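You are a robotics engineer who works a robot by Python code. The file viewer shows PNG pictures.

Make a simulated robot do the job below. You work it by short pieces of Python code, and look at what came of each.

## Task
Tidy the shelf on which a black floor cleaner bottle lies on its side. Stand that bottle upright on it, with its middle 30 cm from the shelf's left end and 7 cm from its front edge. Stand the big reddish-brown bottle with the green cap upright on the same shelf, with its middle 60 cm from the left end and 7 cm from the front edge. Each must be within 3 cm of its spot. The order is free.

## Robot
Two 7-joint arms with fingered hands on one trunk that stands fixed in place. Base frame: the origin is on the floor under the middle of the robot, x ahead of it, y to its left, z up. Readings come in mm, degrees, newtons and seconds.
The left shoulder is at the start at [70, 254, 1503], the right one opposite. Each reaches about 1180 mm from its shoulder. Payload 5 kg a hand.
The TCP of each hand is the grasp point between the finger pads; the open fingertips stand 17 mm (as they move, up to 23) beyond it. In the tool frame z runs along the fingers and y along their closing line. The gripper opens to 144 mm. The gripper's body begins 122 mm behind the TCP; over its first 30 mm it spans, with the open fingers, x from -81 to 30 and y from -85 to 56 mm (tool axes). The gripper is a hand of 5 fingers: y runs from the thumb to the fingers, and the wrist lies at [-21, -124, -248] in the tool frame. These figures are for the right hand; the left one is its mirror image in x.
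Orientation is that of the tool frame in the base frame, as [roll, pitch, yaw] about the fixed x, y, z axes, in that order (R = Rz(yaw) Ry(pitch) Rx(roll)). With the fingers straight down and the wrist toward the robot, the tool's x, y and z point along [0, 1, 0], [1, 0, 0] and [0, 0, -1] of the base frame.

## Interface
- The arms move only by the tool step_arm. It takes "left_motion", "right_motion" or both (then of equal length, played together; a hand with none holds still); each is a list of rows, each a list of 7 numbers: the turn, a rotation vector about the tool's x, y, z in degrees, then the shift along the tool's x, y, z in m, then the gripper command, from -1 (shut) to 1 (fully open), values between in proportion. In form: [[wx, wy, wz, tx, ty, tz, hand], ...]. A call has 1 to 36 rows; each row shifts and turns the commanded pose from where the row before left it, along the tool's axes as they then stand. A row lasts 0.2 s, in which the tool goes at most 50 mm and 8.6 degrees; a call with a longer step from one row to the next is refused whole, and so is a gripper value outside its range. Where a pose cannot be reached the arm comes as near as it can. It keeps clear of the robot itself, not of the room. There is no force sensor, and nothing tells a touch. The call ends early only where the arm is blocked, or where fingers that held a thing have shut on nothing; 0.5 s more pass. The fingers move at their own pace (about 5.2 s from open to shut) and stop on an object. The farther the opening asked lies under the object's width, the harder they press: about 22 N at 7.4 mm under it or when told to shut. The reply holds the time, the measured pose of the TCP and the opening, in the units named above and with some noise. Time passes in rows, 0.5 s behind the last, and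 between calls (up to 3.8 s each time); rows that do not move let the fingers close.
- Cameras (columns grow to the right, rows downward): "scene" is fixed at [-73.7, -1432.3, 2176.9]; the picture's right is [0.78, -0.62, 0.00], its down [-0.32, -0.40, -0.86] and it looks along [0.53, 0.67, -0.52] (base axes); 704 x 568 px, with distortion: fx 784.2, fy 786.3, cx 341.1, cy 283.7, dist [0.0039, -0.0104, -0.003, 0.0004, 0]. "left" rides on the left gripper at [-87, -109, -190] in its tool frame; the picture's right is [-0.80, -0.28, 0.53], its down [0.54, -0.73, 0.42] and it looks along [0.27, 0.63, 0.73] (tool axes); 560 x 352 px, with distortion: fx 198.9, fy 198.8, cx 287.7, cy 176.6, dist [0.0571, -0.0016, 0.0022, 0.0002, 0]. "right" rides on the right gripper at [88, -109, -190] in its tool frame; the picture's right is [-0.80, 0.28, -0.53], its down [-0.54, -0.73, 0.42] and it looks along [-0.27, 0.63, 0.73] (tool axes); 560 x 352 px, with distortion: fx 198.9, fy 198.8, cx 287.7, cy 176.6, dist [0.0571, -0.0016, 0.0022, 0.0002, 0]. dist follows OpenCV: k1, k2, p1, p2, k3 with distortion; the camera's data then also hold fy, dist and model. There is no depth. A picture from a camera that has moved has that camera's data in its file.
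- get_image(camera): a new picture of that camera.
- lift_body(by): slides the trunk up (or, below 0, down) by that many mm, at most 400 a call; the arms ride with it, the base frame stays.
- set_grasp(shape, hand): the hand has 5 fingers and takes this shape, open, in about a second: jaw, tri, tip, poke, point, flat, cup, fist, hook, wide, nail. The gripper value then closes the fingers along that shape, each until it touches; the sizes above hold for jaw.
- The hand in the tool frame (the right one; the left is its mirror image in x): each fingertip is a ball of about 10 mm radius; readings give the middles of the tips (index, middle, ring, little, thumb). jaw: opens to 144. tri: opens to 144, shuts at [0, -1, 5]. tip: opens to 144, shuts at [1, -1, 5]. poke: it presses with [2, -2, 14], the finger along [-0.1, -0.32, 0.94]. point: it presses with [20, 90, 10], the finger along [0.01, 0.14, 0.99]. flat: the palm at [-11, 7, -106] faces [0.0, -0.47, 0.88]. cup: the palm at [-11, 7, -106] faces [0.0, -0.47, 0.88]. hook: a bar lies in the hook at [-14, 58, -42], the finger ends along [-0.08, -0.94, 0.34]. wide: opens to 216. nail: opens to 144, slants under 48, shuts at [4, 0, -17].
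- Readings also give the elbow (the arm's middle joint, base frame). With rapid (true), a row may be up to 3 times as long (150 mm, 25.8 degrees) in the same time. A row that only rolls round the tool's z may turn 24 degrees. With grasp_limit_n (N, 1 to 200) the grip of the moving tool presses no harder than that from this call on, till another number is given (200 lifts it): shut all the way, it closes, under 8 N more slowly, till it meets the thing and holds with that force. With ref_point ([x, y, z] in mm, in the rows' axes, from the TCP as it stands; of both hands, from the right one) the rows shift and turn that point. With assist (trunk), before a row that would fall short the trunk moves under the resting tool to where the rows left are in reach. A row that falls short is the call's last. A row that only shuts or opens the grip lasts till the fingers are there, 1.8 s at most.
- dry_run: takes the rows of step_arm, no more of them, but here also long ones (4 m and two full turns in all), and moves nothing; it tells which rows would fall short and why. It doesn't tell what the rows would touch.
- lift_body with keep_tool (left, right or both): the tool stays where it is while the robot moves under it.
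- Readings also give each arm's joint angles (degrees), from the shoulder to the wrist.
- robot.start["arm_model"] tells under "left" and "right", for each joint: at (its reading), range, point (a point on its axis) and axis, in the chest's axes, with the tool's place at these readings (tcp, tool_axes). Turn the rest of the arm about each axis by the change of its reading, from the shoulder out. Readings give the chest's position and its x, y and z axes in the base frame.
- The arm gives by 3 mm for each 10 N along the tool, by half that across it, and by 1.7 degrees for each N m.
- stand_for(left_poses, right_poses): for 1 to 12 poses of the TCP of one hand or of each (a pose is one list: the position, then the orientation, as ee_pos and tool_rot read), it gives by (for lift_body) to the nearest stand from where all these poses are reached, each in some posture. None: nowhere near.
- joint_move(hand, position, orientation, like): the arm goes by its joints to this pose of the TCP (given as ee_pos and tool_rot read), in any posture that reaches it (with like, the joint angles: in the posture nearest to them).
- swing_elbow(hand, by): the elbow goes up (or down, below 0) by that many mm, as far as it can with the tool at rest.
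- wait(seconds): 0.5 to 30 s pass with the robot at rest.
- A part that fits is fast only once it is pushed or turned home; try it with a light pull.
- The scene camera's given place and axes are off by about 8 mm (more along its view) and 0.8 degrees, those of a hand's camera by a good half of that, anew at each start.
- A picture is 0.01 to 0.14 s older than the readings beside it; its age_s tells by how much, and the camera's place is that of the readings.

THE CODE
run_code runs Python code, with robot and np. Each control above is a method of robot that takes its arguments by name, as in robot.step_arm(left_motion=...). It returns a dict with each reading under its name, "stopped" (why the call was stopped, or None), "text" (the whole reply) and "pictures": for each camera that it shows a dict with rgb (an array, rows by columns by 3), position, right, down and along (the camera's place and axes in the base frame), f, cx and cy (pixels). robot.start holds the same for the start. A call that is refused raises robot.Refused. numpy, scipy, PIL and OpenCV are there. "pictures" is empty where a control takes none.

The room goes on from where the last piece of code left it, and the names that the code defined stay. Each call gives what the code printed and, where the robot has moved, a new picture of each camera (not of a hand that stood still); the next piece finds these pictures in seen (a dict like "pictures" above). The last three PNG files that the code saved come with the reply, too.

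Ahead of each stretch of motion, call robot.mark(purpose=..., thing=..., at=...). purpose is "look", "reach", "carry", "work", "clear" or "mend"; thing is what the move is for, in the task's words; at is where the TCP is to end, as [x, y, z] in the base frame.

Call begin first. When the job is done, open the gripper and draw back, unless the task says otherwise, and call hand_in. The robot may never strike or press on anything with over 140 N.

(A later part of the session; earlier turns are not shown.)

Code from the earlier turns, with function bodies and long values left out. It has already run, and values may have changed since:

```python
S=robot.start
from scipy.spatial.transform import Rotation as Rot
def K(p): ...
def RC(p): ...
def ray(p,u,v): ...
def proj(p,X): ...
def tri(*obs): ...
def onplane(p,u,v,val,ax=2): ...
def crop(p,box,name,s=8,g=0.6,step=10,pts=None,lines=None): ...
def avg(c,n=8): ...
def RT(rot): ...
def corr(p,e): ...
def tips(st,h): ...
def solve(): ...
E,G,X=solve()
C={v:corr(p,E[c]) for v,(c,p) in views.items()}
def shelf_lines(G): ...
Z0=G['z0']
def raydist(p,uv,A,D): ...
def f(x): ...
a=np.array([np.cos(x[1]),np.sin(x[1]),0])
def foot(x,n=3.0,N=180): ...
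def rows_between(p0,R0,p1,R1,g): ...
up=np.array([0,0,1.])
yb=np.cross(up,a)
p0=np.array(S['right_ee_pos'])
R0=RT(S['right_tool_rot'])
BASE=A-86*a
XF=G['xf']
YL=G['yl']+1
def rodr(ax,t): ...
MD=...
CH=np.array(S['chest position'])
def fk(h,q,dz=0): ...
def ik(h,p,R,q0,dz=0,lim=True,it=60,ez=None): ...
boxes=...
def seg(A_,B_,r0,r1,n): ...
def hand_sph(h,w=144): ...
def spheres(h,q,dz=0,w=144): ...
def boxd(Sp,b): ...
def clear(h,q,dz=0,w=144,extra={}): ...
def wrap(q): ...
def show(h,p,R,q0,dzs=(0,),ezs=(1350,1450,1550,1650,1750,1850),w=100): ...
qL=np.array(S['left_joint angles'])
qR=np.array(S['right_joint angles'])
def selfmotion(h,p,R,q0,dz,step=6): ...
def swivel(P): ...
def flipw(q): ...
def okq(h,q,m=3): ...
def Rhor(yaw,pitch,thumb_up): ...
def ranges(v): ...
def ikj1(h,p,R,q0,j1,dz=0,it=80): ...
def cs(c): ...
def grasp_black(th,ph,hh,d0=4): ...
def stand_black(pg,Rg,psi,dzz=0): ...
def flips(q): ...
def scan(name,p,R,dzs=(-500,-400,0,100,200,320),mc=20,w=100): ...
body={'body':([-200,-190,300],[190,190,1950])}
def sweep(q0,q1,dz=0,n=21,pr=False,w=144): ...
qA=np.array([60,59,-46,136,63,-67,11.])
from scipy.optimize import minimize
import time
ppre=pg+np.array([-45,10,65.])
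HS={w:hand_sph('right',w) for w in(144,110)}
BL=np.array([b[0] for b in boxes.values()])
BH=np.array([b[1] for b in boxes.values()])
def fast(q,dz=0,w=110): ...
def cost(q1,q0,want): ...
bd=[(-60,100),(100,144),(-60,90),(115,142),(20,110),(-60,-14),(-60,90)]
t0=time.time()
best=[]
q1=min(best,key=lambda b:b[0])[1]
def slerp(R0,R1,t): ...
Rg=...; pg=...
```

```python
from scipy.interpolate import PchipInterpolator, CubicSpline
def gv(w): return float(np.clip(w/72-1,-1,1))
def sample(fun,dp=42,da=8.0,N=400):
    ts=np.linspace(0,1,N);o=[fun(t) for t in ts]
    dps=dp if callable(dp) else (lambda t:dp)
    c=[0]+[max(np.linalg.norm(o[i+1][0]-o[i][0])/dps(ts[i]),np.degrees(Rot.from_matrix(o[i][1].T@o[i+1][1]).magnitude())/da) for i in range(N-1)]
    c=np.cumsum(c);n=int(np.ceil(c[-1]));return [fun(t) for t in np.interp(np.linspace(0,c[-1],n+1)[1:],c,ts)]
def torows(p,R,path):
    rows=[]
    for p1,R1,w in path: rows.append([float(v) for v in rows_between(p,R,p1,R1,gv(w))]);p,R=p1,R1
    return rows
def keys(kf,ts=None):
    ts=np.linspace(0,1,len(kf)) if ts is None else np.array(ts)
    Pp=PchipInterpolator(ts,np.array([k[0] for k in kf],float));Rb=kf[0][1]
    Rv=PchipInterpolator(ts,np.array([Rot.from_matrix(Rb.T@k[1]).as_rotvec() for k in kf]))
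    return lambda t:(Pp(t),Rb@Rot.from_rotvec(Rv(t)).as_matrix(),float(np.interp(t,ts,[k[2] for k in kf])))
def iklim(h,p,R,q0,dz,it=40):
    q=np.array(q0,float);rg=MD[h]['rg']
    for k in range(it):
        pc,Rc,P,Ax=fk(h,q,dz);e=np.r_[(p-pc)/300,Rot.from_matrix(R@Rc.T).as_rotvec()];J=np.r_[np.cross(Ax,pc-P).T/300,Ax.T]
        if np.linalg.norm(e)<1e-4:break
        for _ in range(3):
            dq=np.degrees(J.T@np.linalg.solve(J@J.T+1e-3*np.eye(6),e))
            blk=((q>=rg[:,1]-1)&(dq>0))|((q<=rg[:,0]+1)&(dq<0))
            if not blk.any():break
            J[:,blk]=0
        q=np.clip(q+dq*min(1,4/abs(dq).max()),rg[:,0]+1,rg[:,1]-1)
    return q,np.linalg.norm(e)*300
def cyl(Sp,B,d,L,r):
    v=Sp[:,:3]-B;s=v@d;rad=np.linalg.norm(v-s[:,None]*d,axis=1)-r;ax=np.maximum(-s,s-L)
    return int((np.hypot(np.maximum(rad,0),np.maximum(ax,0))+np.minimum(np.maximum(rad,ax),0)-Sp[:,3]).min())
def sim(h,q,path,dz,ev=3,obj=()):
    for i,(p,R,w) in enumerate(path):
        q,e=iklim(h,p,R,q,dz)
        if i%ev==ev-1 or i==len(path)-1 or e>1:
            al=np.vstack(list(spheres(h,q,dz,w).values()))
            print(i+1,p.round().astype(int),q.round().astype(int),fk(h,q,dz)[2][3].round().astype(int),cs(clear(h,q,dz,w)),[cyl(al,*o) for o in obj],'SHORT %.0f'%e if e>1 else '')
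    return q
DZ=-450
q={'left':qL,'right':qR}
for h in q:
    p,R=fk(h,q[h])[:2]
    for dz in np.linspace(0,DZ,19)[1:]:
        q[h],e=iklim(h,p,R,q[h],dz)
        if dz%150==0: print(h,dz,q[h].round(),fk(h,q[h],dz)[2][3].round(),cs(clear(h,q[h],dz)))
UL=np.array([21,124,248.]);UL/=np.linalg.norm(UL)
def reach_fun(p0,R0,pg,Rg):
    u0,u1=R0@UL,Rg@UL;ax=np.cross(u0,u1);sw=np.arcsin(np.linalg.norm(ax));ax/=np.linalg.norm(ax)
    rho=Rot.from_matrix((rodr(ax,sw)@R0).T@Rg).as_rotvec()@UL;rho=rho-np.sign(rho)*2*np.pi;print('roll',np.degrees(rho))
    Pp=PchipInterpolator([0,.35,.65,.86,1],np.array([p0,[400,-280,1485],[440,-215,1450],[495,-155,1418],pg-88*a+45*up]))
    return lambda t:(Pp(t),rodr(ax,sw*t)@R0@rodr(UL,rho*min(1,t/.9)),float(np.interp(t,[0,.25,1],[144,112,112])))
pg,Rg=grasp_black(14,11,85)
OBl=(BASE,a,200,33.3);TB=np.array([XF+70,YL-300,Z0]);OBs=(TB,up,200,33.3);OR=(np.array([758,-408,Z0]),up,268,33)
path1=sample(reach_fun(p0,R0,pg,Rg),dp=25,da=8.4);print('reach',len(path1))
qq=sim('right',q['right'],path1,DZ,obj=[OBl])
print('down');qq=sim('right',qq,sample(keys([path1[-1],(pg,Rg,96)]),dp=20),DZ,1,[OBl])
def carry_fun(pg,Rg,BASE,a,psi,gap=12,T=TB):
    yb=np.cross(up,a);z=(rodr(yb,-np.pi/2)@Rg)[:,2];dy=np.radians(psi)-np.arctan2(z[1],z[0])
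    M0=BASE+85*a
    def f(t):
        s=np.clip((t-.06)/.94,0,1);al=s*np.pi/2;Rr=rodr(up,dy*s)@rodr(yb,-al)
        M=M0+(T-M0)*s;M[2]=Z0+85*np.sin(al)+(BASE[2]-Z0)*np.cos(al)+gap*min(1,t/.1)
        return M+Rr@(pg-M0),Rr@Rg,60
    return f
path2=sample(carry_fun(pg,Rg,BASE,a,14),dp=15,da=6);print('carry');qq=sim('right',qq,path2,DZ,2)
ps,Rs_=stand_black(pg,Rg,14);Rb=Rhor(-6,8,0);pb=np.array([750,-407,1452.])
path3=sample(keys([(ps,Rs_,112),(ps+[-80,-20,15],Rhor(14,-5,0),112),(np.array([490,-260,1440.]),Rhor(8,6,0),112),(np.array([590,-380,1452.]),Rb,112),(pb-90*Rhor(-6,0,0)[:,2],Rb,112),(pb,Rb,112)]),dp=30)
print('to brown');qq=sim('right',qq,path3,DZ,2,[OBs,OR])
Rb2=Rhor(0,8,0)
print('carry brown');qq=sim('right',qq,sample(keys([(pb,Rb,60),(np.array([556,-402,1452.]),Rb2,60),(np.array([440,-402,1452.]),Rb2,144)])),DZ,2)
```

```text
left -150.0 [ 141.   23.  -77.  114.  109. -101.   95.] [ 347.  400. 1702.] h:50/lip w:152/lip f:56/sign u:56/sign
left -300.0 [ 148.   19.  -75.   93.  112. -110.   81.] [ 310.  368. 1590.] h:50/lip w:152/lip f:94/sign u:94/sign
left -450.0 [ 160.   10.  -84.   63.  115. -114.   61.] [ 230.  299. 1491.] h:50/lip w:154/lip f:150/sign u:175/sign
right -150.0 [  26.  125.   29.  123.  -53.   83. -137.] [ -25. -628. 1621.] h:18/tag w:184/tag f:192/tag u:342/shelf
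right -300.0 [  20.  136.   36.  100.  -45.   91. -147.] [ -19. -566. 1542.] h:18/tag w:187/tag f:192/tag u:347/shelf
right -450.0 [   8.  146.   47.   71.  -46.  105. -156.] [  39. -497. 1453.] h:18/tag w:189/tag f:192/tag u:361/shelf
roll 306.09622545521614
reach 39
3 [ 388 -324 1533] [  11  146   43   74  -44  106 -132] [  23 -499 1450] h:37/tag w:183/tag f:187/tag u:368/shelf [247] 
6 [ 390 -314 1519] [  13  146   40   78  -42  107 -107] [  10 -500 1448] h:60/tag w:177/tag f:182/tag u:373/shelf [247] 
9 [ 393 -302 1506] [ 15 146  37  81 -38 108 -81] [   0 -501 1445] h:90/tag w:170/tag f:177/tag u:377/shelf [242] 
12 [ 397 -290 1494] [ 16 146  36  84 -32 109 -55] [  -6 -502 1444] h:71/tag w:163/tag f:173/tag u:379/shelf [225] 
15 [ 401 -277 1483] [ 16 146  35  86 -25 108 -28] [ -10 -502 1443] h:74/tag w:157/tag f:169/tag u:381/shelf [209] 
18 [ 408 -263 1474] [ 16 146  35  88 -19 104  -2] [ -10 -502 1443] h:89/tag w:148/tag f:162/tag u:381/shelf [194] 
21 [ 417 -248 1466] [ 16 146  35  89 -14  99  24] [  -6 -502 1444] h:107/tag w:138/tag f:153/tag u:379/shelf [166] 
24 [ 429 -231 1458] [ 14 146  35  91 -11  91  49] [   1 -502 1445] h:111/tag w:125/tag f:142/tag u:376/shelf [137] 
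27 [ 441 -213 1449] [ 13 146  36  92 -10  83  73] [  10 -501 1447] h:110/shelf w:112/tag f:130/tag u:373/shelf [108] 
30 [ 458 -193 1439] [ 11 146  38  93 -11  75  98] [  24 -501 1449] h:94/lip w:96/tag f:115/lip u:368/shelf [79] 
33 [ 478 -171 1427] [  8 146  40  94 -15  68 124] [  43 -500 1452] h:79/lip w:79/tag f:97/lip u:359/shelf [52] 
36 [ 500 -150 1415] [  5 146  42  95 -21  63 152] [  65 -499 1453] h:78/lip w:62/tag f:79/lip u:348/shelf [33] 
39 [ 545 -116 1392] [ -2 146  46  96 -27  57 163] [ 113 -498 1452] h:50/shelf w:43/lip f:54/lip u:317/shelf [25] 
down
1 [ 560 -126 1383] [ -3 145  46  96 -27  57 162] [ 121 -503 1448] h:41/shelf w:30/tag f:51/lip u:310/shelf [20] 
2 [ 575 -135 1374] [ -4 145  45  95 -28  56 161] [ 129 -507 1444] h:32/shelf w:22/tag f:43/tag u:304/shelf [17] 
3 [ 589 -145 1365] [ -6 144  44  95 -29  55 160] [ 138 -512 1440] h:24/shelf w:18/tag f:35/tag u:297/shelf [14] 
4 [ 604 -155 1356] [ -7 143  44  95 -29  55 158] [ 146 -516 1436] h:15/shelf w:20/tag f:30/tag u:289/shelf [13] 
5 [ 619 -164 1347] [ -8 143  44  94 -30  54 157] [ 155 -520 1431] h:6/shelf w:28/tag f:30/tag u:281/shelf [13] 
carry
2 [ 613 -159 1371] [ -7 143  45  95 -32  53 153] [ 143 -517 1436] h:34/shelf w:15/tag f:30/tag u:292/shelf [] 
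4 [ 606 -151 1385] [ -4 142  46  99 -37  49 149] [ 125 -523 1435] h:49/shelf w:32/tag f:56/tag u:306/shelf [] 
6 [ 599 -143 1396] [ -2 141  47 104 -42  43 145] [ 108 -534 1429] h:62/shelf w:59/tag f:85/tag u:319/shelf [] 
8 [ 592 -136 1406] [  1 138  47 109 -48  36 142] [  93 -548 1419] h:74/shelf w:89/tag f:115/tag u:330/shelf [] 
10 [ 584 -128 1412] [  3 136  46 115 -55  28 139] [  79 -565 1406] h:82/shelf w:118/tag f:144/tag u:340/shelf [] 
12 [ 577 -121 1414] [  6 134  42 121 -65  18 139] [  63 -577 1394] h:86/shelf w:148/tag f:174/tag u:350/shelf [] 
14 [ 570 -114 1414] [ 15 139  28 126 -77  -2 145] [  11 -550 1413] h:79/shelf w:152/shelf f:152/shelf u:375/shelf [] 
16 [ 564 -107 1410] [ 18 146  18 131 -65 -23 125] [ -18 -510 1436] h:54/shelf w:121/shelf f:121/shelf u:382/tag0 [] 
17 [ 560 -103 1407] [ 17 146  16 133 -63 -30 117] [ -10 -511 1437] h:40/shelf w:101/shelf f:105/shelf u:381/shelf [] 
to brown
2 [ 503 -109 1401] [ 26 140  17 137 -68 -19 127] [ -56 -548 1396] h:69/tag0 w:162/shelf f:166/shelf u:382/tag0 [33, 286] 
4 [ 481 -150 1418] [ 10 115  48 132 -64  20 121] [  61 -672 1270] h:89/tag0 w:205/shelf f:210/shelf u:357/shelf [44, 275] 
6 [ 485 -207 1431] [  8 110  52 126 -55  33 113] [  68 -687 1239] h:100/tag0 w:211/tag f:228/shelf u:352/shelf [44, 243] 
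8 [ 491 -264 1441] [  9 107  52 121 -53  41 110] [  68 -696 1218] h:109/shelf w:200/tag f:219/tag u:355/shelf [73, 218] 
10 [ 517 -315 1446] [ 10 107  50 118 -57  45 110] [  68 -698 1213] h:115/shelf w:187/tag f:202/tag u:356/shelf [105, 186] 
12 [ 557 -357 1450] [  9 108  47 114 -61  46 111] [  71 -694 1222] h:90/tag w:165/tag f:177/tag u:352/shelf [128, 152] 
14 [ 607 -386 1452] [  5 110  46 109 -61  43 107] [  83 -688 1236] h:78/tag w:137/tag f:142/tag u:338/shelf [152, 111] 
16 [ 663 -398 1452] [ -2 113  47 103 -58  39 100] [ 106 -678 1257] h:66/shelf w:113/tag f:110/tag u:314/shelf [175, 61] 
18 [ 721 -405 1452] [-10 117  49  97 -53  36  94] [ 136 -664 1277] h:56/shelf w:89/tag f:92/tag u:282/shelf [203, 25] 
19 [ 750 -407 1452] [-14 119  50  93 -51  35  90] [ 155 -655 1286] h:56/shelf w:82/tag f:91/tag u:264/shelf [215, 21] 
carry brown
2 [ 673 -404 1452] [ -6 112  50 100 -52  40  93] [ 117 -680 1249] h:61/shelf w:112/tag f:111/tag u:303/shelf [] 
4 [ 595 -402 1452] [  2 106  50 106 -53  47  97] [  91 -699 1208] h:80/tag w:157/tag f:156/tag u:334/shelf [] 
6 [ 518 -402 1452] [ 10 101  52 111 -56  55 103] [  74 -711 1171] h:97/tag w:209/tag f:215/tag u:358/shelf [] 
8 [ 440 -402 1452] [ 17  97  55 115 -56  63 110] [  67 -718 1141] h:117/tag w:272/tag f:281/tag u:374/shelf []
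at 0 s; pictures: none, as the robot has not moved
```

```python
ST=dict(S)
def upd(r,pr=True):
    global ST
    ST={**ST,**{k:v for k,v in r.items() if k not in('pictures','text')}}
    if pr:
        print('stopped',r['stopped'],'t',r.get('clock'),'chest',ST['chest position'])
        for h in('left','right'):
            print(' ',h,ST[h+'_ee_pos'],ST[h+'_tool_rot'],ST[h+'_gripper_width'],ST[h+'_joint angles'],ST[h+'_elbow'],cs(clear(h,np.array(ST[h+'_joint angles']),dzn(),ST[h+'_gripper_width'])))
    return r
def dzn(): return ST['chest position'][2]-CH[2]
def pose(h='right'): return np.array(ST[h+'_ee_pos']),RT(ST[h+'_tool_rot'])
robot.mark(purpose='reach',thing='black floor cleaner bottle',at=pg.round().tolist())
r=upd(robot.lift_body(by=-130,keep_tool='both'))
if r['stopped'] is None and ST['left_elbow'][0]<395:
    r=upd(robot.lift_body(by=-280,keep_tool='both'))
print(r['text'])
```

```text
stopped None t 2.6 chest [3.9, -2.8, 1375.5]
  left [415.6, -46.1, 1526.0] [-179.9, -0.1, 89.9] 143.6 [140.1, 22.9, -78.0, 116.7, 108.7, -99.5, 96.6] [351.2, 404.0, 1720.0] h:48/lip w:153/lip f:50/sign u:50/sign
  right [387.3, -333.1, 1548.6] [-179.9, -0.1, 90.1] 143.6 [26.8, 123.9, 27.7, 125.7, -54.5, 81.9, -135.4] [-25.6, -630.8, 1635.2] h:16/tag w:184/tag f:192/tag u:345/shelf
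stopped None t 7.4 chest [3.5, -2.0, 1092.9]
  left [414.9, -45.0, 1527.3] [-179.9, -0.1, 89.9] 143.6 [154.0, 12.7, -76.1, 72.5, 111.3, -115.4, 67.9] [264.8, 324.6, 1516.5] h:49/lip w:154/lip f:130/sign u:134/sign
  right [387.2, -332.4, 1548.8] [-179.9, -0.1, 90.1] 143.6 [13.7, 144.9, 39.3, 79.7, -41.9, 99.4, -155.6] [2.9, -506.4, 1485.2] h:18/tag w:187/tag f:191/tag u:367/shelf
clock: 7.4
left_ee_pos: [414.9, -45.0, 1527.3]
left_tool_rot: [-179.9, -0.1, 89.9]
left_gripper_width: 143.6
left_shape: jaw
left_fingertips: [[-9.1, 80.9, 5.2], [16.2, 81.5, 6.4], [39.1, 82.5, 0.4], [60.5, 79.5, -26.3], [-0.1, -83.7, 2.8]]
left_joint angles: [154.0, 12.7, -76.1, 72.5, 111.3, -115.4, 67.9]
left_elbow: [264.8, 324.6, 1516.5]
right_ee_pos: [387.2, -332.4, 1548.8]
right_tool_rot: [-179.9, -0.1, 90.1]
right_gripper_width: 143.6
right_shape: jaw
right_fingertips: [[8.9, 81.1, 4.3], [-16.0, 81.7, 5.1], [-39.6, 82.5, 0.4], [-61.4, 79.2, -26.3], [-0.2, -83.4, 2.6]]
right_joint angles: [13.7, 144.9, 39.3, 79.7, -41.9, 99.4, -155.6]
right_elbow: [2.9, -506.4, 1485.2]
trunk travel left (down, up): [-191.0, 749.0]
chest position: [3.5, -2.0, 1092.9]
chest axes: [[1.0, 0.0, -0.0025], [0.0, 1.0, 0.0015], [0.0025, -0.0015, 1.0]]
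at 7 s; pictures: scene
```

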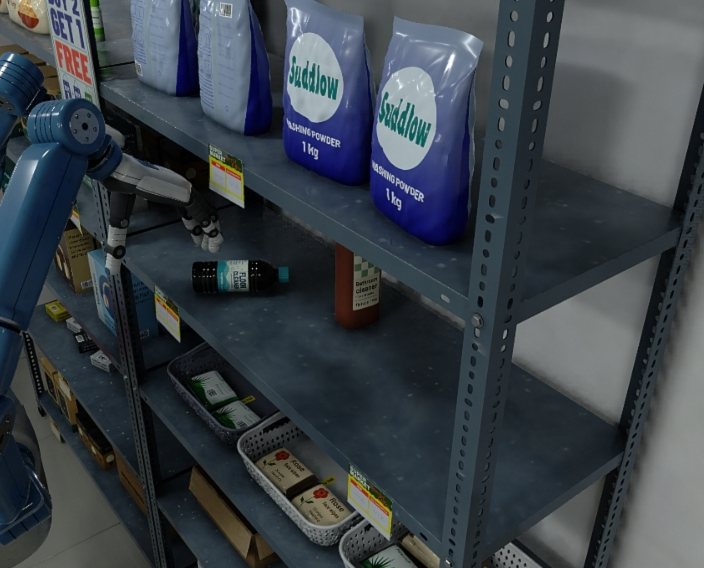

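```python
DZ=dzn();pL,RL=pose('left');p0,R0=pose()
pg,Rg=grasp_black(15,11,85);PSI=6
path1=sample(reach_fun(p0,R0,pg,Rg),dp=25,da=8.4)
pathd=sample(keys([path1[-1],(pg,Rg,96)]),dp=20)
path2=sample(carry_fun(pg,Rg,BASE,a,PSI),dp=15,da=6)
ps,Rs_=stand_black(pg,Rg,PSI)
path3=sample(keys([(ps,Rs_,112),(ps+[-78,-10,15],Rhor(PSI,-5,0),112),(np.array([490,-260,1440.]),Rhor(3,6,0),112),(np.array([590,-380,1452.]),Rb,112),(pb-90*Rhor(-6,0,0)[:,2],Rb,112),(pb,Rb,112)]),dp=30)
allp=path1[5::6]+[path1[-1],pathd[-1]]+path2[1::3]+[path2[-1],(ps,Rs_,60)]+path3[1::3]+[path3[-1],(np.array([556,-402,1462.]),Rb2,60),(np.array([440,-402,1452.]),Rb2,144)]
print(len(allp),robot.dry_run(right_motion=torows(p0,R0,allp))['text'])
qq=sim('right',np.array(ST['right_joint angles']),path1+pathd+path2+path3[:6],DZ,4)
def hs_world(h,p,R,w):
    H=hand_sph(h,w);H[:,:3]=H[:,:3]@R.T+p;return H
def sd(A_,B_): return (np.linalg.norm(A_[:,None,:3]-B_[None,:,:3],axis=2)-A_[:,None,3]-B_[None,:,3]).min()
def cam_at(p0cam,pt0,Rt0,pt,Rt):
    q=dict(p0cam);D=Rt@Rt0.T;q['position']=pt+D@(p0cam['position']-pt0)
    for k in('right','down','along'):q[k]=D@p0cam[k]
    return q
for pt,yw,pt_ in(((350,60,1530),-10,12),((360,50,1545),-20,18),((345,70,1540),0,15)):
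    pt=np.array(pt,float);Rt=rodr(up,np.radians(yw))@rodr(np.array([0,1,0.]),-np.radians(pt_))@RL
    f=keys([(pL,RL,144),(pt,Rt,144)]);lp=[f(min(1,(i+1)/10)) for i in range(len(path1))]
    print(pt,yw,pt_);sim('left',np.array(ST['left_joint angles']),lp[:10],DZ,5)
    rp=path1+pathd+path2+path3;lp2=lp+[lp[-1]]*200
    print('  hands gap',min(sd(hs_world('left',*l),hs_world('right',*r_)) for l,r_ in zip(lp2,rp)))
    cc=cam_at(C['l'],np.array(S['left_ee_pos']),RT(S['left_tool_rot']),pt,Rt)
    print('  view',cc['position'],proj(cc,[BASE,BASE+200*a,TB,TB+200*up,TB+[0,-300,0],TB+[0,-300,268]]).round().tolist())
    print('  ',robot.dry_run(left_motion=torows(pL,RL,lp[:36]),right_motion=torows(p0,R0,path1[:36]))['text'][:200])
```

```text
roll 305.7961435708483
25 every row is in reach
right fingertips at the last pose, as now bent (base frame): [[443.0, -320.0, 1443.0], [447.0, -319.0, 1467.0], [444.0, -318.0, 1491.0], [422.0, -321.0, 1516.0], [442.0, -484.0, 1452.0]]
4 [ 388 -320 1528] [  17  146   33   84  -40  100 -124] [ -18 -503 1482] h:43/tag w:181/tag f:185/tag u:369/tag0 [] 
8 [ 392 -306 1510] [ 19 146  31  88 -37 102 -90] [ -29 -504 1478] h:83/tag w:174/tag f:180/tag u:369/tag0 [] 
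12 [ 397 -290 1494] [ 20 146  30  92 -30 103 -56] [ -36 -504 1476] h:72/tag w:165/tag f:174/tag u:369/tag0 [] 
16 [ 403 -273 1480] [ 21 146  29  95 -22 101 -21] [ -39 -505 1475] h:79/tag w:156/tag f:168/tag u:369/tag0 [] 
20 [ 414 -253 1469] [ 20 146  29  97 -14  95  13] [ -34 -504 1476] h:105/tag w:144/tag f:158/tag u:369/tag0 [] 
24 [ 429 -231 1458] [ 18 146  30  98 -10  86  46] [ -24 -504 1479] h:112/tag w:128/tag f:144/tag u:369/tag0 [] 
28 [ 446 -207 1446] [ 16 146  32 100  -9  75  79] [ -10 -503 1483] h:104/tag0 w:111/tag f:129/lip u:369/tag0 [] 
32 [ 471 -179 1431] [ 13 146  34 101 -12  65 113] [  14 -502 1488] h:83/lip w:88/tag f:106/lip u:365/shelf [] 
36 [ 500 -150 1415] [  8 146  37 102 -20  57 150] [  44 -501 1492] h:80/lip w:66/tag f:82/lip u:354/shelf [] 
40 [ 560 -126 1383] [  0 145  41 102 -27  51 161] [ 104 -504 1490] h:41/shelf w:34/tag f:54/lip u:326/shelf [] 
44 [ 619 -164 1347] [ -6 143  38 101 -29  48 156] [ 140 -522 1474] h:6/shelf w:28/tag f:32/tag u:300/shelf [] 
48 [ 606 -151 1385] [  0 144  40 106 -37  42 150] [ 102 -517 1482] h:49/shelf w:40/tag f:64/tag u:326/shelf [] 
52 [ 592 -136 1405] [  7 143  37 116 -50  28 147] [  52 -522 1479] h:74/shelf w:103/tag f:130/tag u:352/shelf [] 
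56 [ 577 -121 1414] [ 16 146  27 127 -89   6 171] [  -8 -505 1482] h:87/shelf w:167/tag f:186/shelf u:369/tag0 [] SHORT 3
60 [ 563 -106 1410] [ -34  117   83  138 -133   36  171] [ 216 -657 1293] h:61/tag0 w:128/shelf f:138/shelf u:203/shelf [] 
62 [ 531 -103 1397] [ -38  115   89  143 -135   37  170] [ 216 -667 1270] h:55/tag0 w:148/shelf f:154/shelf u:203/shelf [] SHORT 1
63 [ 502 -106 1401] [ -33  114   89  143 -123   38  167] [ 195 -669 1280] h:70/tag0 w:183/shelf f:188/shelf u:223/shelf [] SHORT 5
64 [ 482 -117 1412] [ -28  113   89  141 -108   40  160] [ 175 -673 1285] h:82/tag0 w:218/shelf f:219/shelf u:244/shelf [] 
67 [ 486 -203 1431] [-25 106  90 133 -81  45 137] [ 142 -698 1238] h:100/shelf w:223/tag f:235/shelf u:279/shelf [] 
[ 350.   60. 1530.] -10 12
5 [ 382    8 1529] [ 156   22  -74   83  112 -112   66] [ 247  391 1505] h:24/sign w:182/sign f:157/sign u:157/sign [] 
10 [ 350   60 1530] [ 157   30  -70   92  112 -110   64] [ 229  453 1486] h:31/sign w:230/sign f:181/sign u:182/sign [] 
  hands gap 75.58781243024363
  view [ 188.6   -2.8 1695.4] [[363.0, 151.0], [359.0, 103.0], [359.0, 161.0], [322.0, 99.0], [468.0, 74.0], [463.0, -88.0]]
   every row is in reach
left fingertips at the last pose, as now bent (base frame): [[426.0, 39.0, 1541.0], [432.0, 64.0, 1541.0], [436.0, 86.0, 1547.0], [431.0, 109.0, 1572.0], [270.0, 76.0, 1509.0]]
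r
[ 360.   50. 1545.] -20 18
5 [ 387    2 1536] [ 154   22  -72   84  110 -109   63] [ 257  398 1499] h:34/sign w:183/sign f:148/sign u:148/sign [] 
10 [ 360   50 1545] [ 153   32  -66   93  108 -104   57] [ 247  468 1471] h:21/sign w:230/sign f:168/sign u:171/sign [] 
  hands gap 77.06723749395002
  view [ 174.6   21.8 1694. ] [[354.0, 175.0], [344.0, 134.0], [352.0, 185.0], [311.0, 129.0], [433.0, 105.0], [403.0, -6.0]]
   every row is in reach
left fingertips at the last pose, as now bent (base frame): [[430.0, 17.0, 1565.0], [439.0, 40.0, 1564.0], [446.0, 62.0, 1570.0], [444.0, 86.0, 1594.0], [286.0, 78.0, 1516.0]]
ri
[ 345.   70. 1540.] 0 15
5 [ 380   12 1534] [ 158   21  -77   83  111 -114   69] [ 232  387 1513] h:18/sign w:195/sign f:172/sign u:172/sign [] 
10 [ 345   70 1540] [ 161   29  -74   91  109 -114   69] [ 201  445 1500] h:42/sign w:255/sign f:207/sign u:207/sign [] 
  hands gap 74.27781275954779
  view [ 188.5  -19.9 1697.4] [[392.0, 153.0], [397.0, 99.0], [387.0, 162.0], [353.0, 95.0], [541.0, 72.0], [572.0, -138.0]]
   every row is in reach
left fingertips at the last pose, as now bent (base frame): [[424.0, 63.0, 1555.0], [425.0, 88.0, 1555.0], [424.0, 111.0, 1561.0], [415.0, 133.0, 1585.0], [265.0, 72.0, 1515.0]]
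at 7 s; pictures: scene
```

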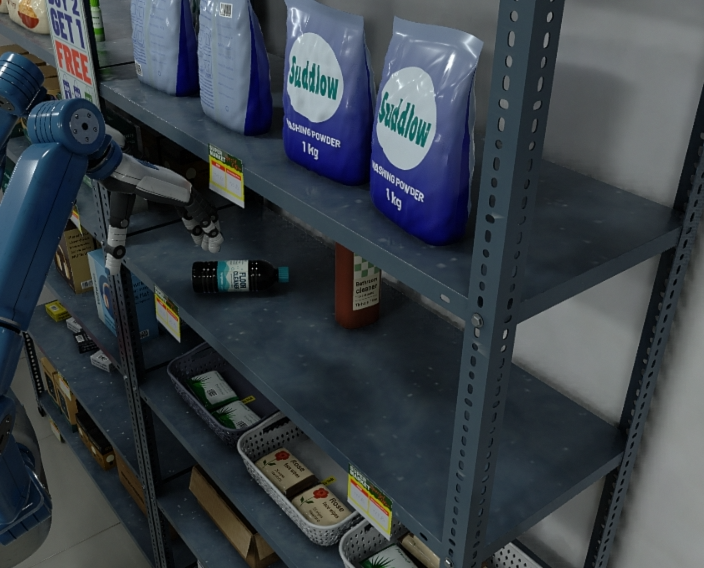

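```python
CMD={'left':(pL,RL),'right':(p0,R0)}
def go(path,lpath=None,**kw):
    args=dict(right_motion=torows(*CMD['right'],path))
    if lpath is not None: args['left_motion']=torows(*CMD['left'],lpath)
    d=robot.dry_run(**args)['text']
    if 'every row is in reach' not in d: print('NOT MOVED',d);return None
    r=upd(robot.step_arm(**args,**kw));CMD['right']=path[-1][:2]
    if lpath is not None: CMD['left']=lpath[-1][:2]
    p,R=pose();print('  error',p-path[-1][0],np.degrees(Rot.from_matrix(R@path[-1][1].T).as_rotvec()))
    return r
pt=np.array([345,48,1540.]);Rt=rodr(up,np.radians(-20))@rodr(np.array([0,1,0.]),-np.radians(17))@RL
f=keys([(pL,RL,144),(np.array([370,-10,1532.]),slerp(RL,Rt,.5),144),(pt,Rt,144)]);lp=[f(min(1,(i+1)/10)) for i in range(36)]
r=go(path1[:36],lp)
def look(n=3):
    return {v:corr(avg(c,n),E[c]) for v,c in(('s','scene'),('l','left'),('r','right'))}
def ring(B,d,r,n=24):
    u=np.cross(d,[0.3,0.5,0.8]);u/=np.linalg.norm(u);v=np.cross(d,u);t=np.linspace(0,2*np.pi,n,endpoint=False)
    return B+r*(np.cos(t)[:,None]*u+np.sin(t)[:,None]*v)
def bpts(B,d): return np.vstack([ring(B+s*d,d,r_) for s,r_ in((3,32),(51,33.3),(116,33.3),(200,16))])
C1=look()
tp=tips(ST,'right')
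crop(C1['r'],(0,0,560,352),'a.png',3,step=50,pts=np.r_[bpts(BASE,a),tp])
crop(C1['l'],(240,40,560,300),'b.png',4,step=20,pts=np.r_[bpts(BASE,a),tp])
crop(C1['s'],(60,120,400,400),'c.png',4,step=20,pts=np.r_[bpts(BASE,a),tp])
```

```text
stopped None t 15.7 chest [2.3, 0.1, 1092.6]
  left [344.3, 49.3, 1539.7] [162.8, -0.3, 69.9] 143.6 [153.3, 31.0, -64.1, 94.1, 109.0, -105.2, 58.9] [243.8, 471.4, 1470.9] h:36/sign w:244/sign f:168/sign u:170/sign
  right [501.0, -152.0, 1414.0] [172.4, 20.3, 149.8] 112.7 [6.7, 144.2, 39.5, 102.3, -23.5, 58.0, 152.7] [49.2, -510.6, 1487.0] h:78/shelf w:65/tag f:82/lip u:351/shelf
  error [ 0.8 -1.7 -1.2] [-0.1 -0.  -0. ]
at 16 s; pictures: scene, right, left, a.png, b.png, c.png
```

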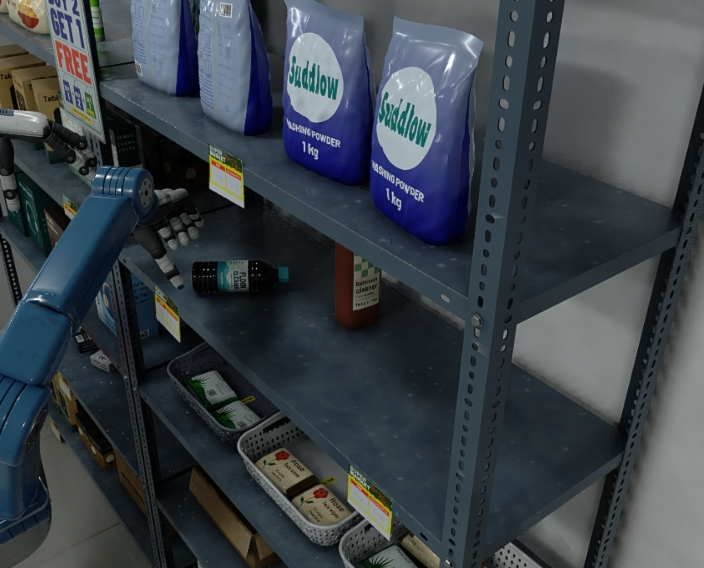

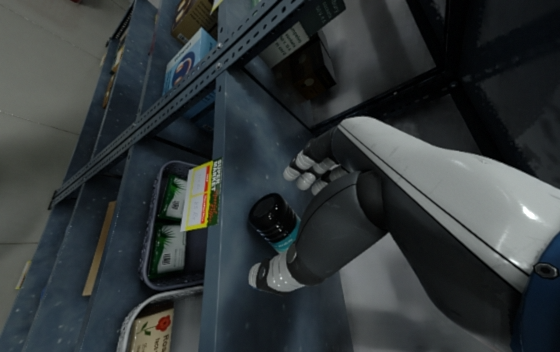

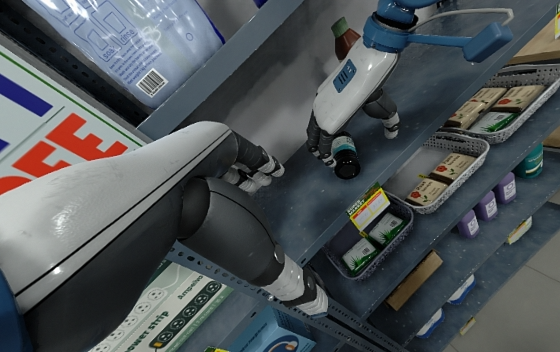

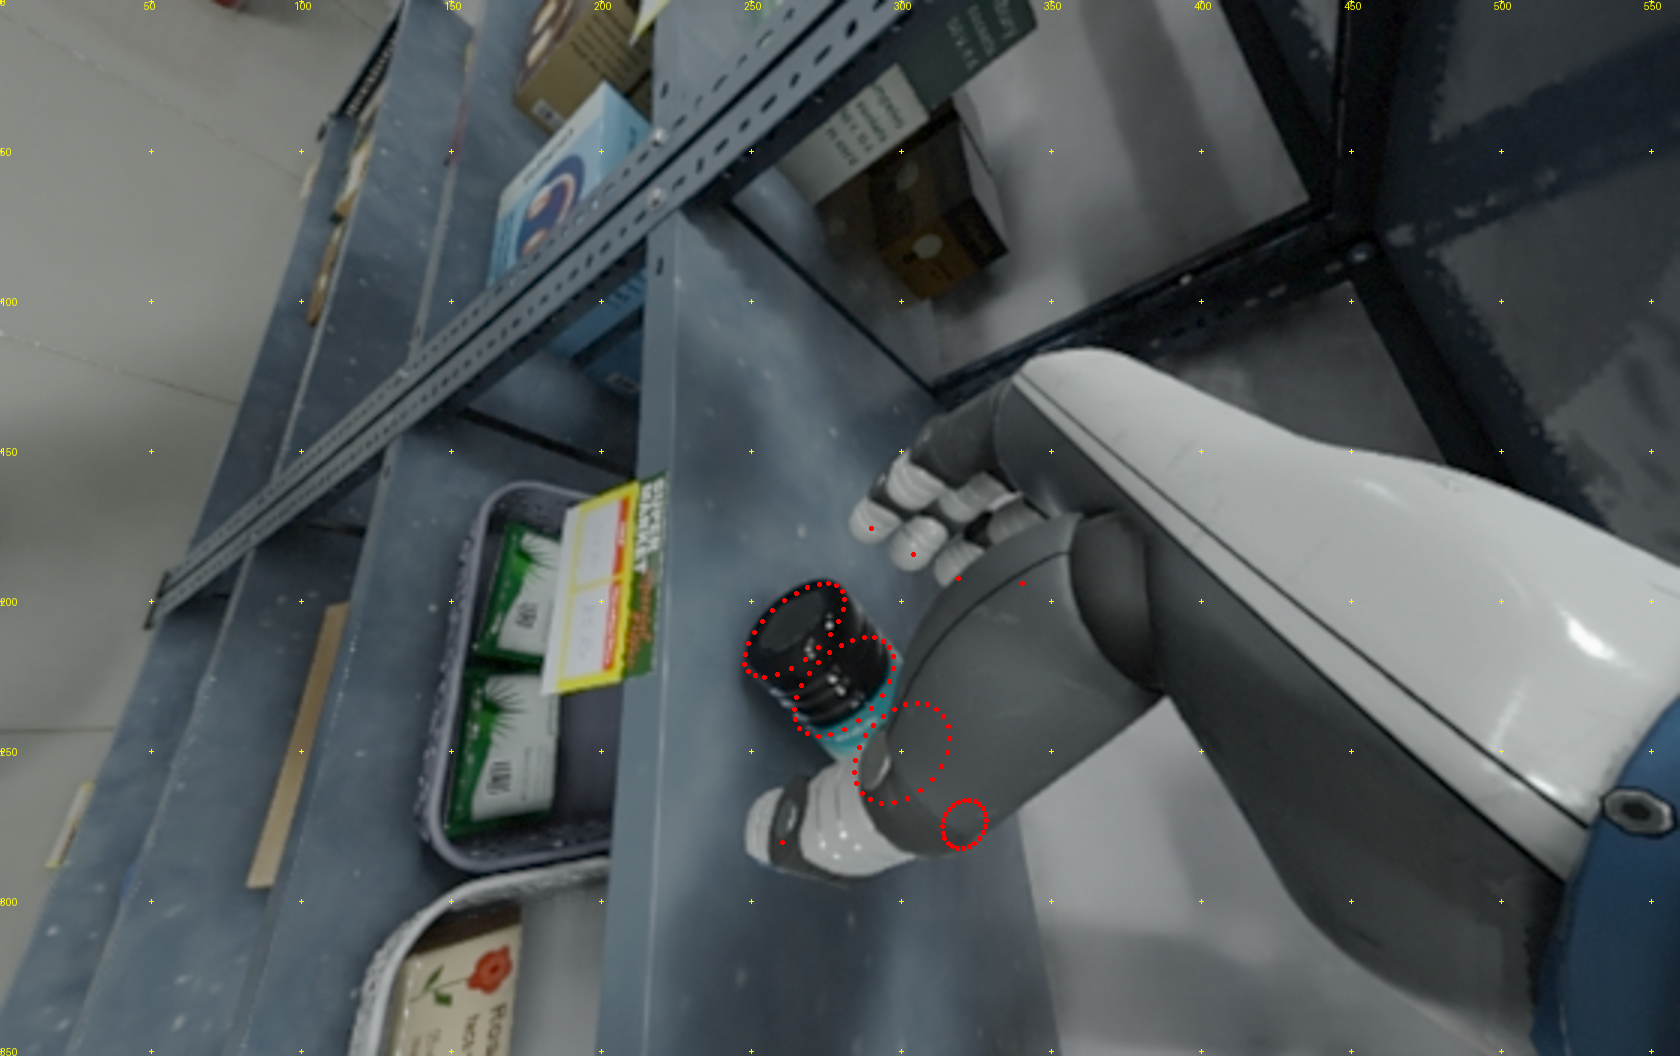

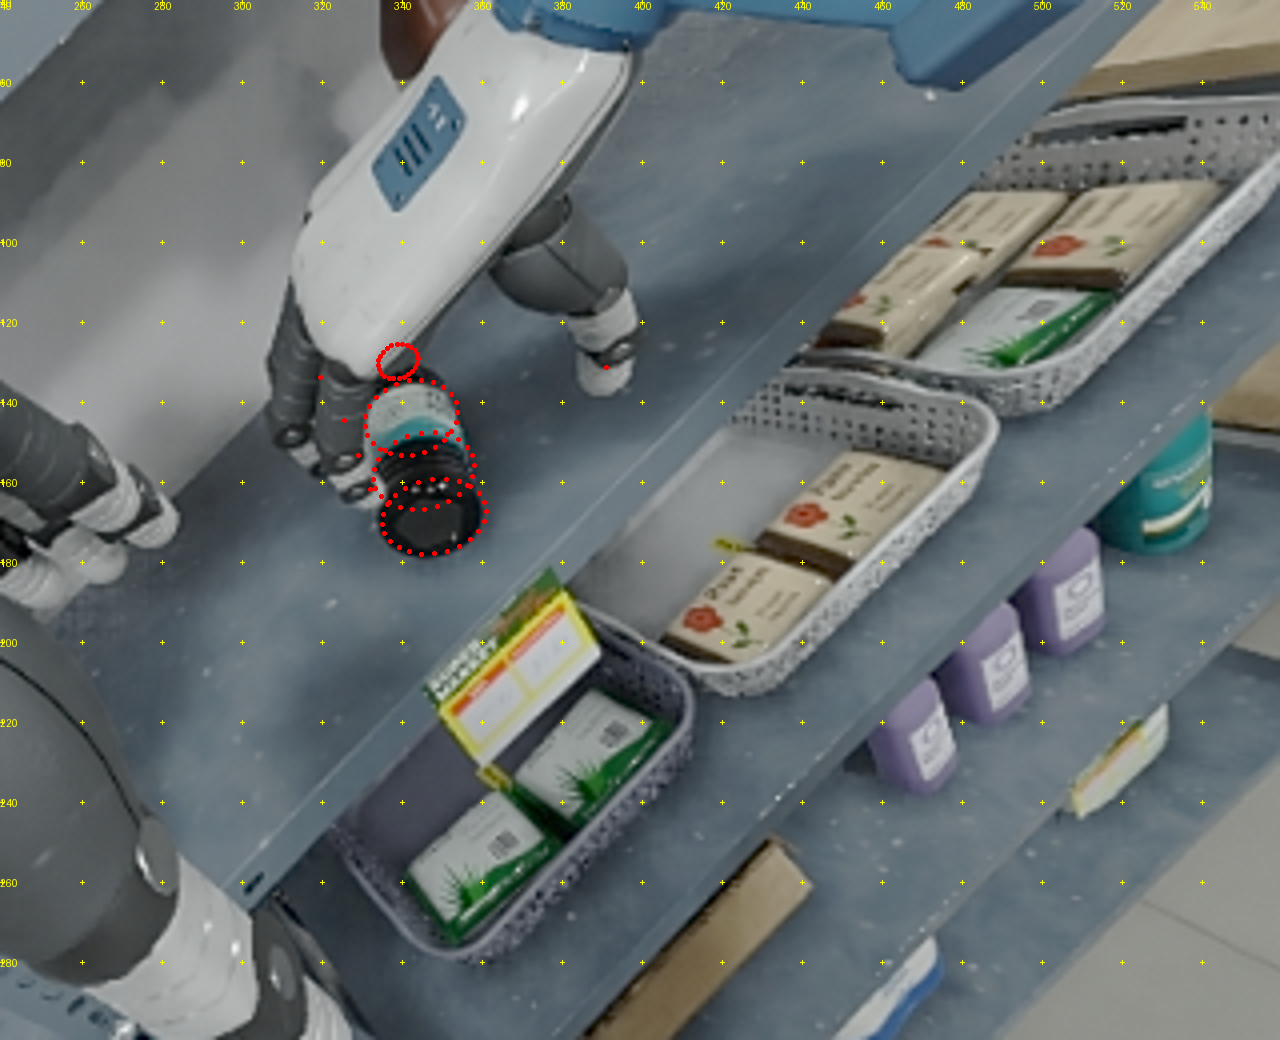

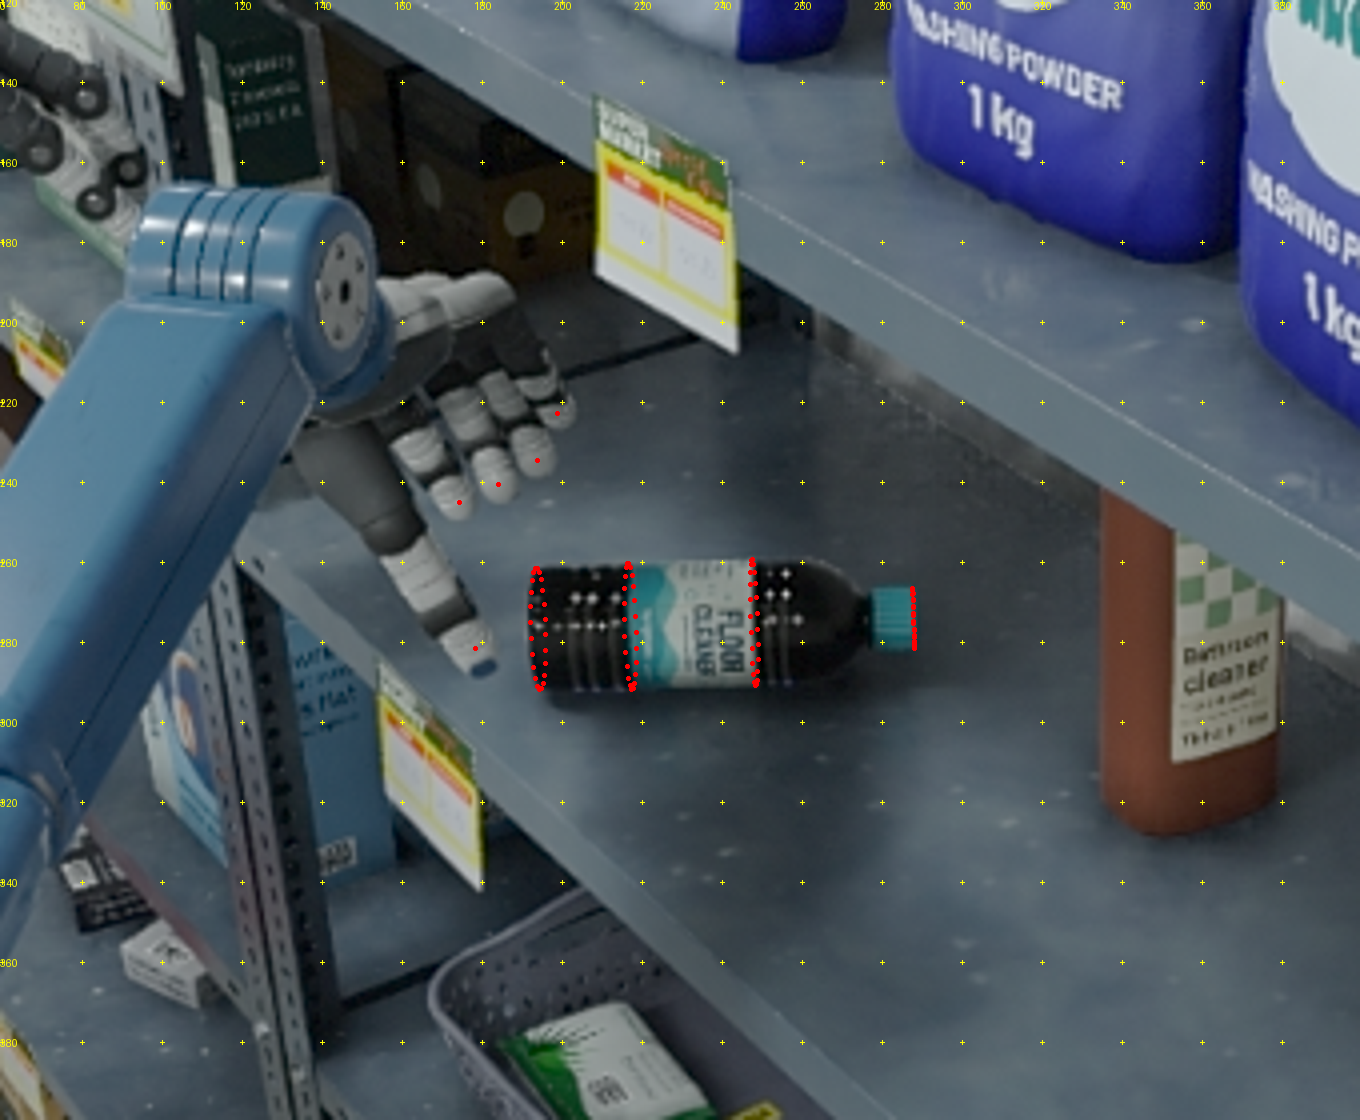

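```python
print(ST['right_fingertips'])
def edge_pts(step=25):
    L=shelf_lines(G)[:4];return np.vstack([np.linspace(A_,B_,int(np.linalg.norm(A_-B_)/step)) for A_,B_ in L])
def vis(p,Xs):
    c=(Xs-p['position'])@RC(p);return Xs[(c[:,2]>20)&(np.hypot(c[:,0],c[:,1])<1.7*c[:,2])]
crop(C1['r'],(170,30,350,260),'a.png',6,step=10,pts=vis(C1['r'],np.r_[edge_pts(),[X['s7'],X['tagTL'],X['tagTR']]]))
cr,cd,cz=np.array([-.8,.28,-.53]),np.array([-.54,-.73,.42]),np.array([-.27,.63,.73]);c0=np.array([88,-109,-190.])
cb=np.array([c0+i*46*cr+j*14*cd+k*cz for i in(-1,1) for j in(-1,1) for k in(0,-27)])
p,R=pose()
crop(C1['l'],(350,0,560,100),'b.png',7,step=10,pts=np.r_[cb,[c0]]@R.T+p)
print(cb)
print('at stand',(cb@Rs_.T+ps))
```

```text
[[8.3, 66.6, 6.9], [-15.1, 65.9, 4.5], [-39.1, 65.8, -0.6], [-60.1, 67.6, -20.7], [-0.6, -66.2, 3.8]]
[[ 132.4 -111.7 -171.5]
 [ 139.7 -128.7 -191.2]
 [ 117.2 -132.1 -159.7]
 [ 124.5 -149.1 -179.5]
 [  58.8  -85.9 -220.3]
 [  66.  -102.9 -240. ]
 [  43.6 -106.3 -208.5]
 [  50.9 -123.4 -228.2]]
at stand [[ 441.1 -227.3 1222.4]
 [ 425.8 -246.  1210.3]
 [ 450.7 -246.8 1240.1]
 [ 435.4 -265.5 1227.9]
 [ 372.6 -208.6 1280.9]
 [ 357.4 -227.3 1268.8]
 [ 382.2 -228.1 1298.6]
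 [ 366.9 -246.8 1286.4]]
at 16 s; pictures: a.png, b.png
```

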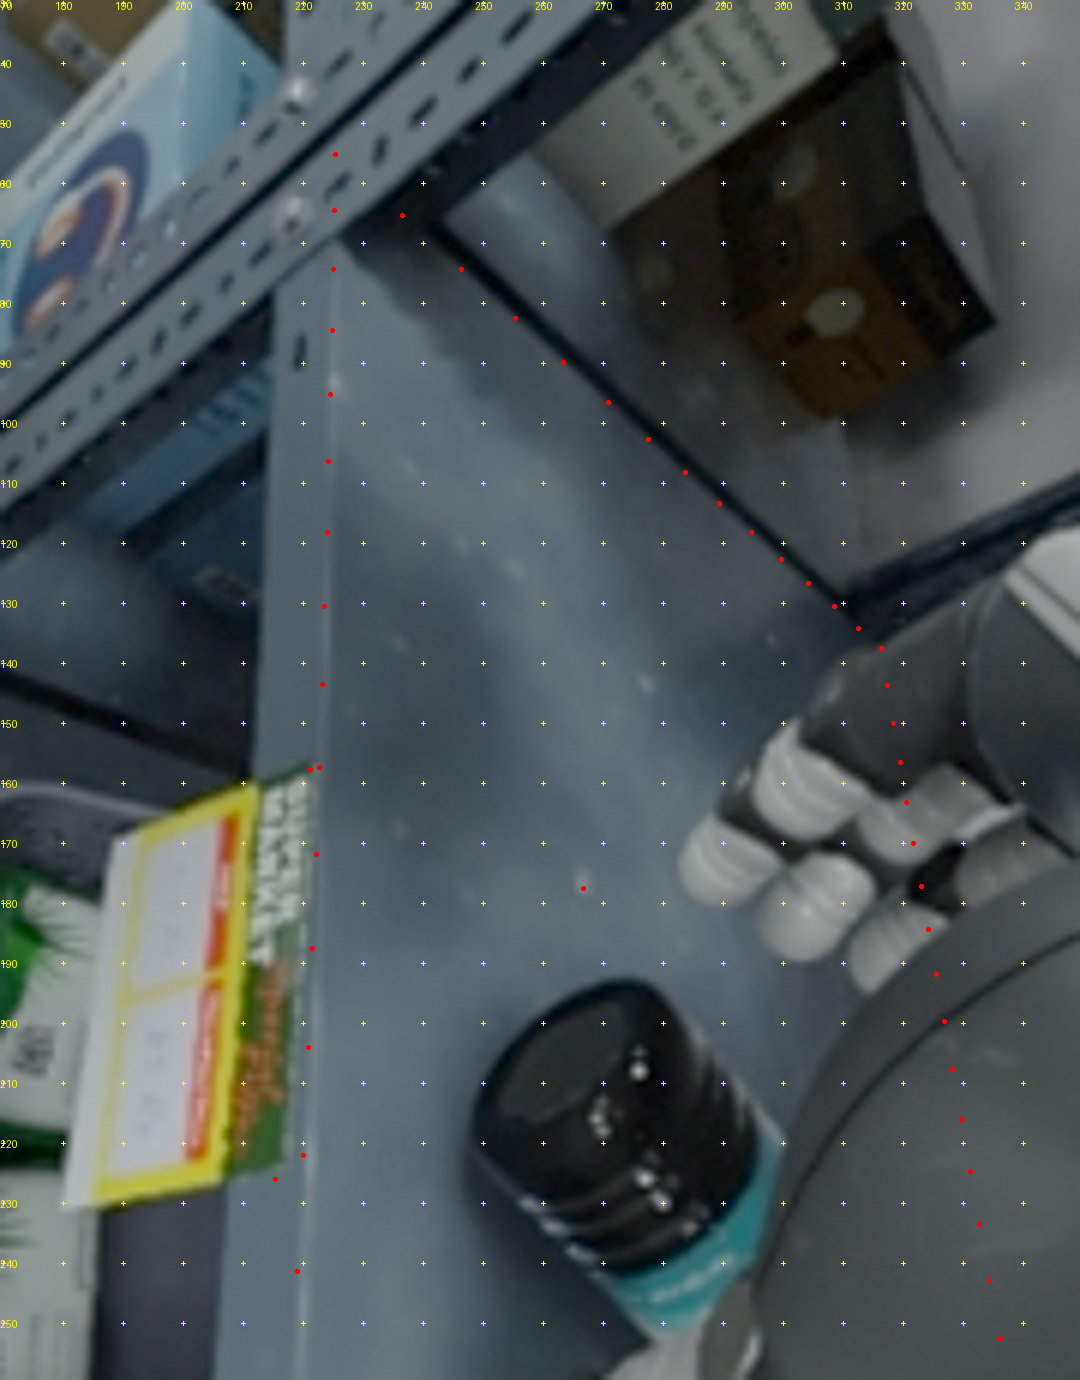

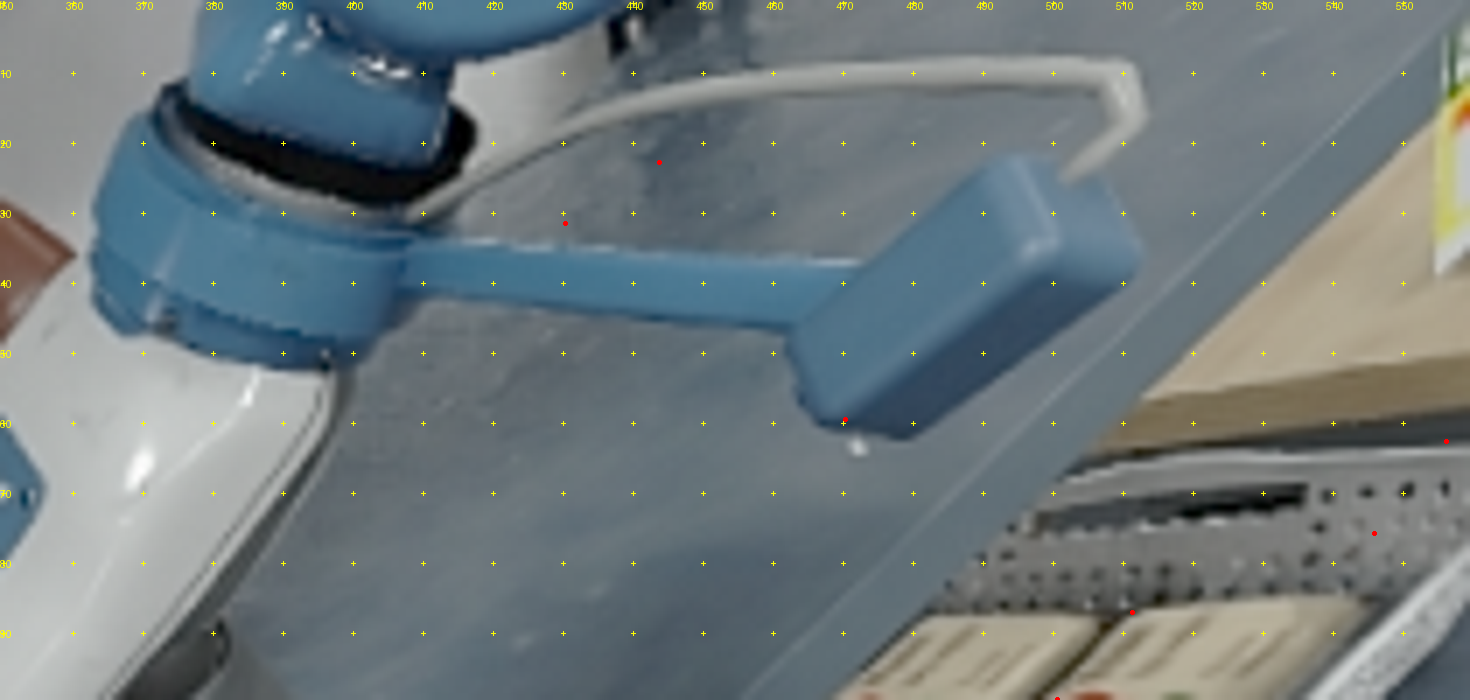

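```python
YL=199;TB=np.array([XF+70,YL-300,Z0]);BASE=BASE+[0,0.5,0.3]
pg,Rg=grasp_black(15,10,84,d0=1)
pc,Rc=CMD['right']
pth=sample(keys([(pc,Rc,112),(pg-88*a+42*up-8*yb,slerp(Rc,Rg,.8),112),(pg-42*a+13*up,Rg,104),(pg,Rg,94)],[0,.4,.72,1]),dp=lambda t:22 if t<.7 else 14)
sim('right',np.array(ST['right_joint angles']),pth,dzn(),1,[OBl])
r=go(pth)
if r and r['stopped'] is None and np.linalg.norm(pose()[0]-pg)<5:
    r=go([(pg,Rg,52),(pg,Rg,52)]);print(ST['right_fingertips'])
C1=look();tp=tips(ST,'right')
crop(C1['r'],(200,110,400,300),'a.png',6,step=10,pts=np.r_[bpts(BASE,a),tp])
crop(C1['l'],(290,90,420,200),'b.png',8,step=10,pts=np.r_[bpts(BASE,a),tp])
crop(C1['s'],(140,160,340,340),'c.png',6,step=10,pts=np.r_[bpts(BASE,a),tp])
```

```text
1 [ 511 -135 1407] [  6 146  39 102 -23  56 155] [  62 -501 1493] h:69/shelf w:60/lip f:74/lip u:348/shelf [31] 
2 [ 526 -124 1397] [  3 146  41 103 -24  54 159] [  78 -500 1494] h:57/shelf w:53/lip f:66/lip u:340/shelf [31] 
3 [ 542 -121 1385] [  1 146  41 103 -26  52 160] [  92 -500 1493] h:45/shelf w:48/tag f:60/lip u:333/shelf [29] 
4 [ 558 -126 1373] [  0 146  40 103 -26  50 160] [ 102 -502 1491] h:33/shelf w:39/tag f:59/lip u:327/shelf [20] 
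5 [ 574 -134 1363] [ -1 145  39 103 -27  49 159] [ 111 -506 1488] h:22/shelf w:32/tag f:54/tag u:321/shelf [16] 
6 [ 587 -142 1356] [ -3 145  39 103 -27  49 158] [ 120 -508 1486] h:15/shelf w:29/tag f:47/tag u:315/shelf [14] 
7 [ 598 -148 1351] [ -4 145  38 102 -28  49 157] [ 127 -511 1483] h:11/shelf w:28/tag f:42/tag u:311/shelf [13] 
8 [ 608 -155 1347] [ -5 144  38 101 -28  49 156] [ 133 -513 1481] h:7/shelf w:29/tag f:37/tag u:306/shelf [12] 
9 [ 618 -163 1344] [ -6 144  38 100 -28  49 155] [ 140 -516 1478] h:5/shelf w:29/tag f:33/tag u:301/shelf [12] 
stopped None t 18.7 chest [3.7, -1.4, 1092.4]
  left [344.5, 49.3, 1539.7] [162.8, -0.3, 69.9] 143.6 [153.3, 30.9, -64.1, 94.0, 109.0, -105.2, 58.9] [244.4, 467.0, 1472.5] h:37/sign w:244/sign f:167/sign u:169/sign
  right [618.6, -164.7, 1345.5] [169.7, 14.7, 143.9] 95.2 [-4.5, 144.5, 35.9, 100.5, -26.1, 48.1, 153.3] [128.3, -510.0, 1482.8] h:5/shelf w:28/tag f:32/tag u:307/shelf
  error [ 0.4 -1.8  1. ] [0.  0.1 0.1]
stopped None t 21.1 chest [4.0, -1.7, 1092.4]
  left [344.8, 49.0, 1539.6] [162.8, -0.3, 69.9] 143.6 [153.3, 30.9, -64.1, 94.0, 109.0, -105.2, 58.9] [244.4, 467.0, 1472.5] h:37/sign w:244/sign f:167/sign u:169/sign
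  right [619.0, -164.3, 1345.1] [169.7, 14.8, 144.0] 58.1 [-4.5, 144.6, 36.0, 100.5, -26.0, 48.1, 153.3] [128.4, -507.2, 1482.4] h:9/shelf w:28/tag f:32/tag u:307/shelf
  error [ 0.8 -1.4  0.6] [-0.1 -0.   0.2]
[[9.8, 38.9, 6.1], [-15.5, 41.0, 5.6], [-38.8, 38.8, -0.2], [-61.0, 35.8, -16.5], [0.8, -40.9, 4.1]]
at 21 s; pictures: scene, right, a.png, b.png, c.png
```

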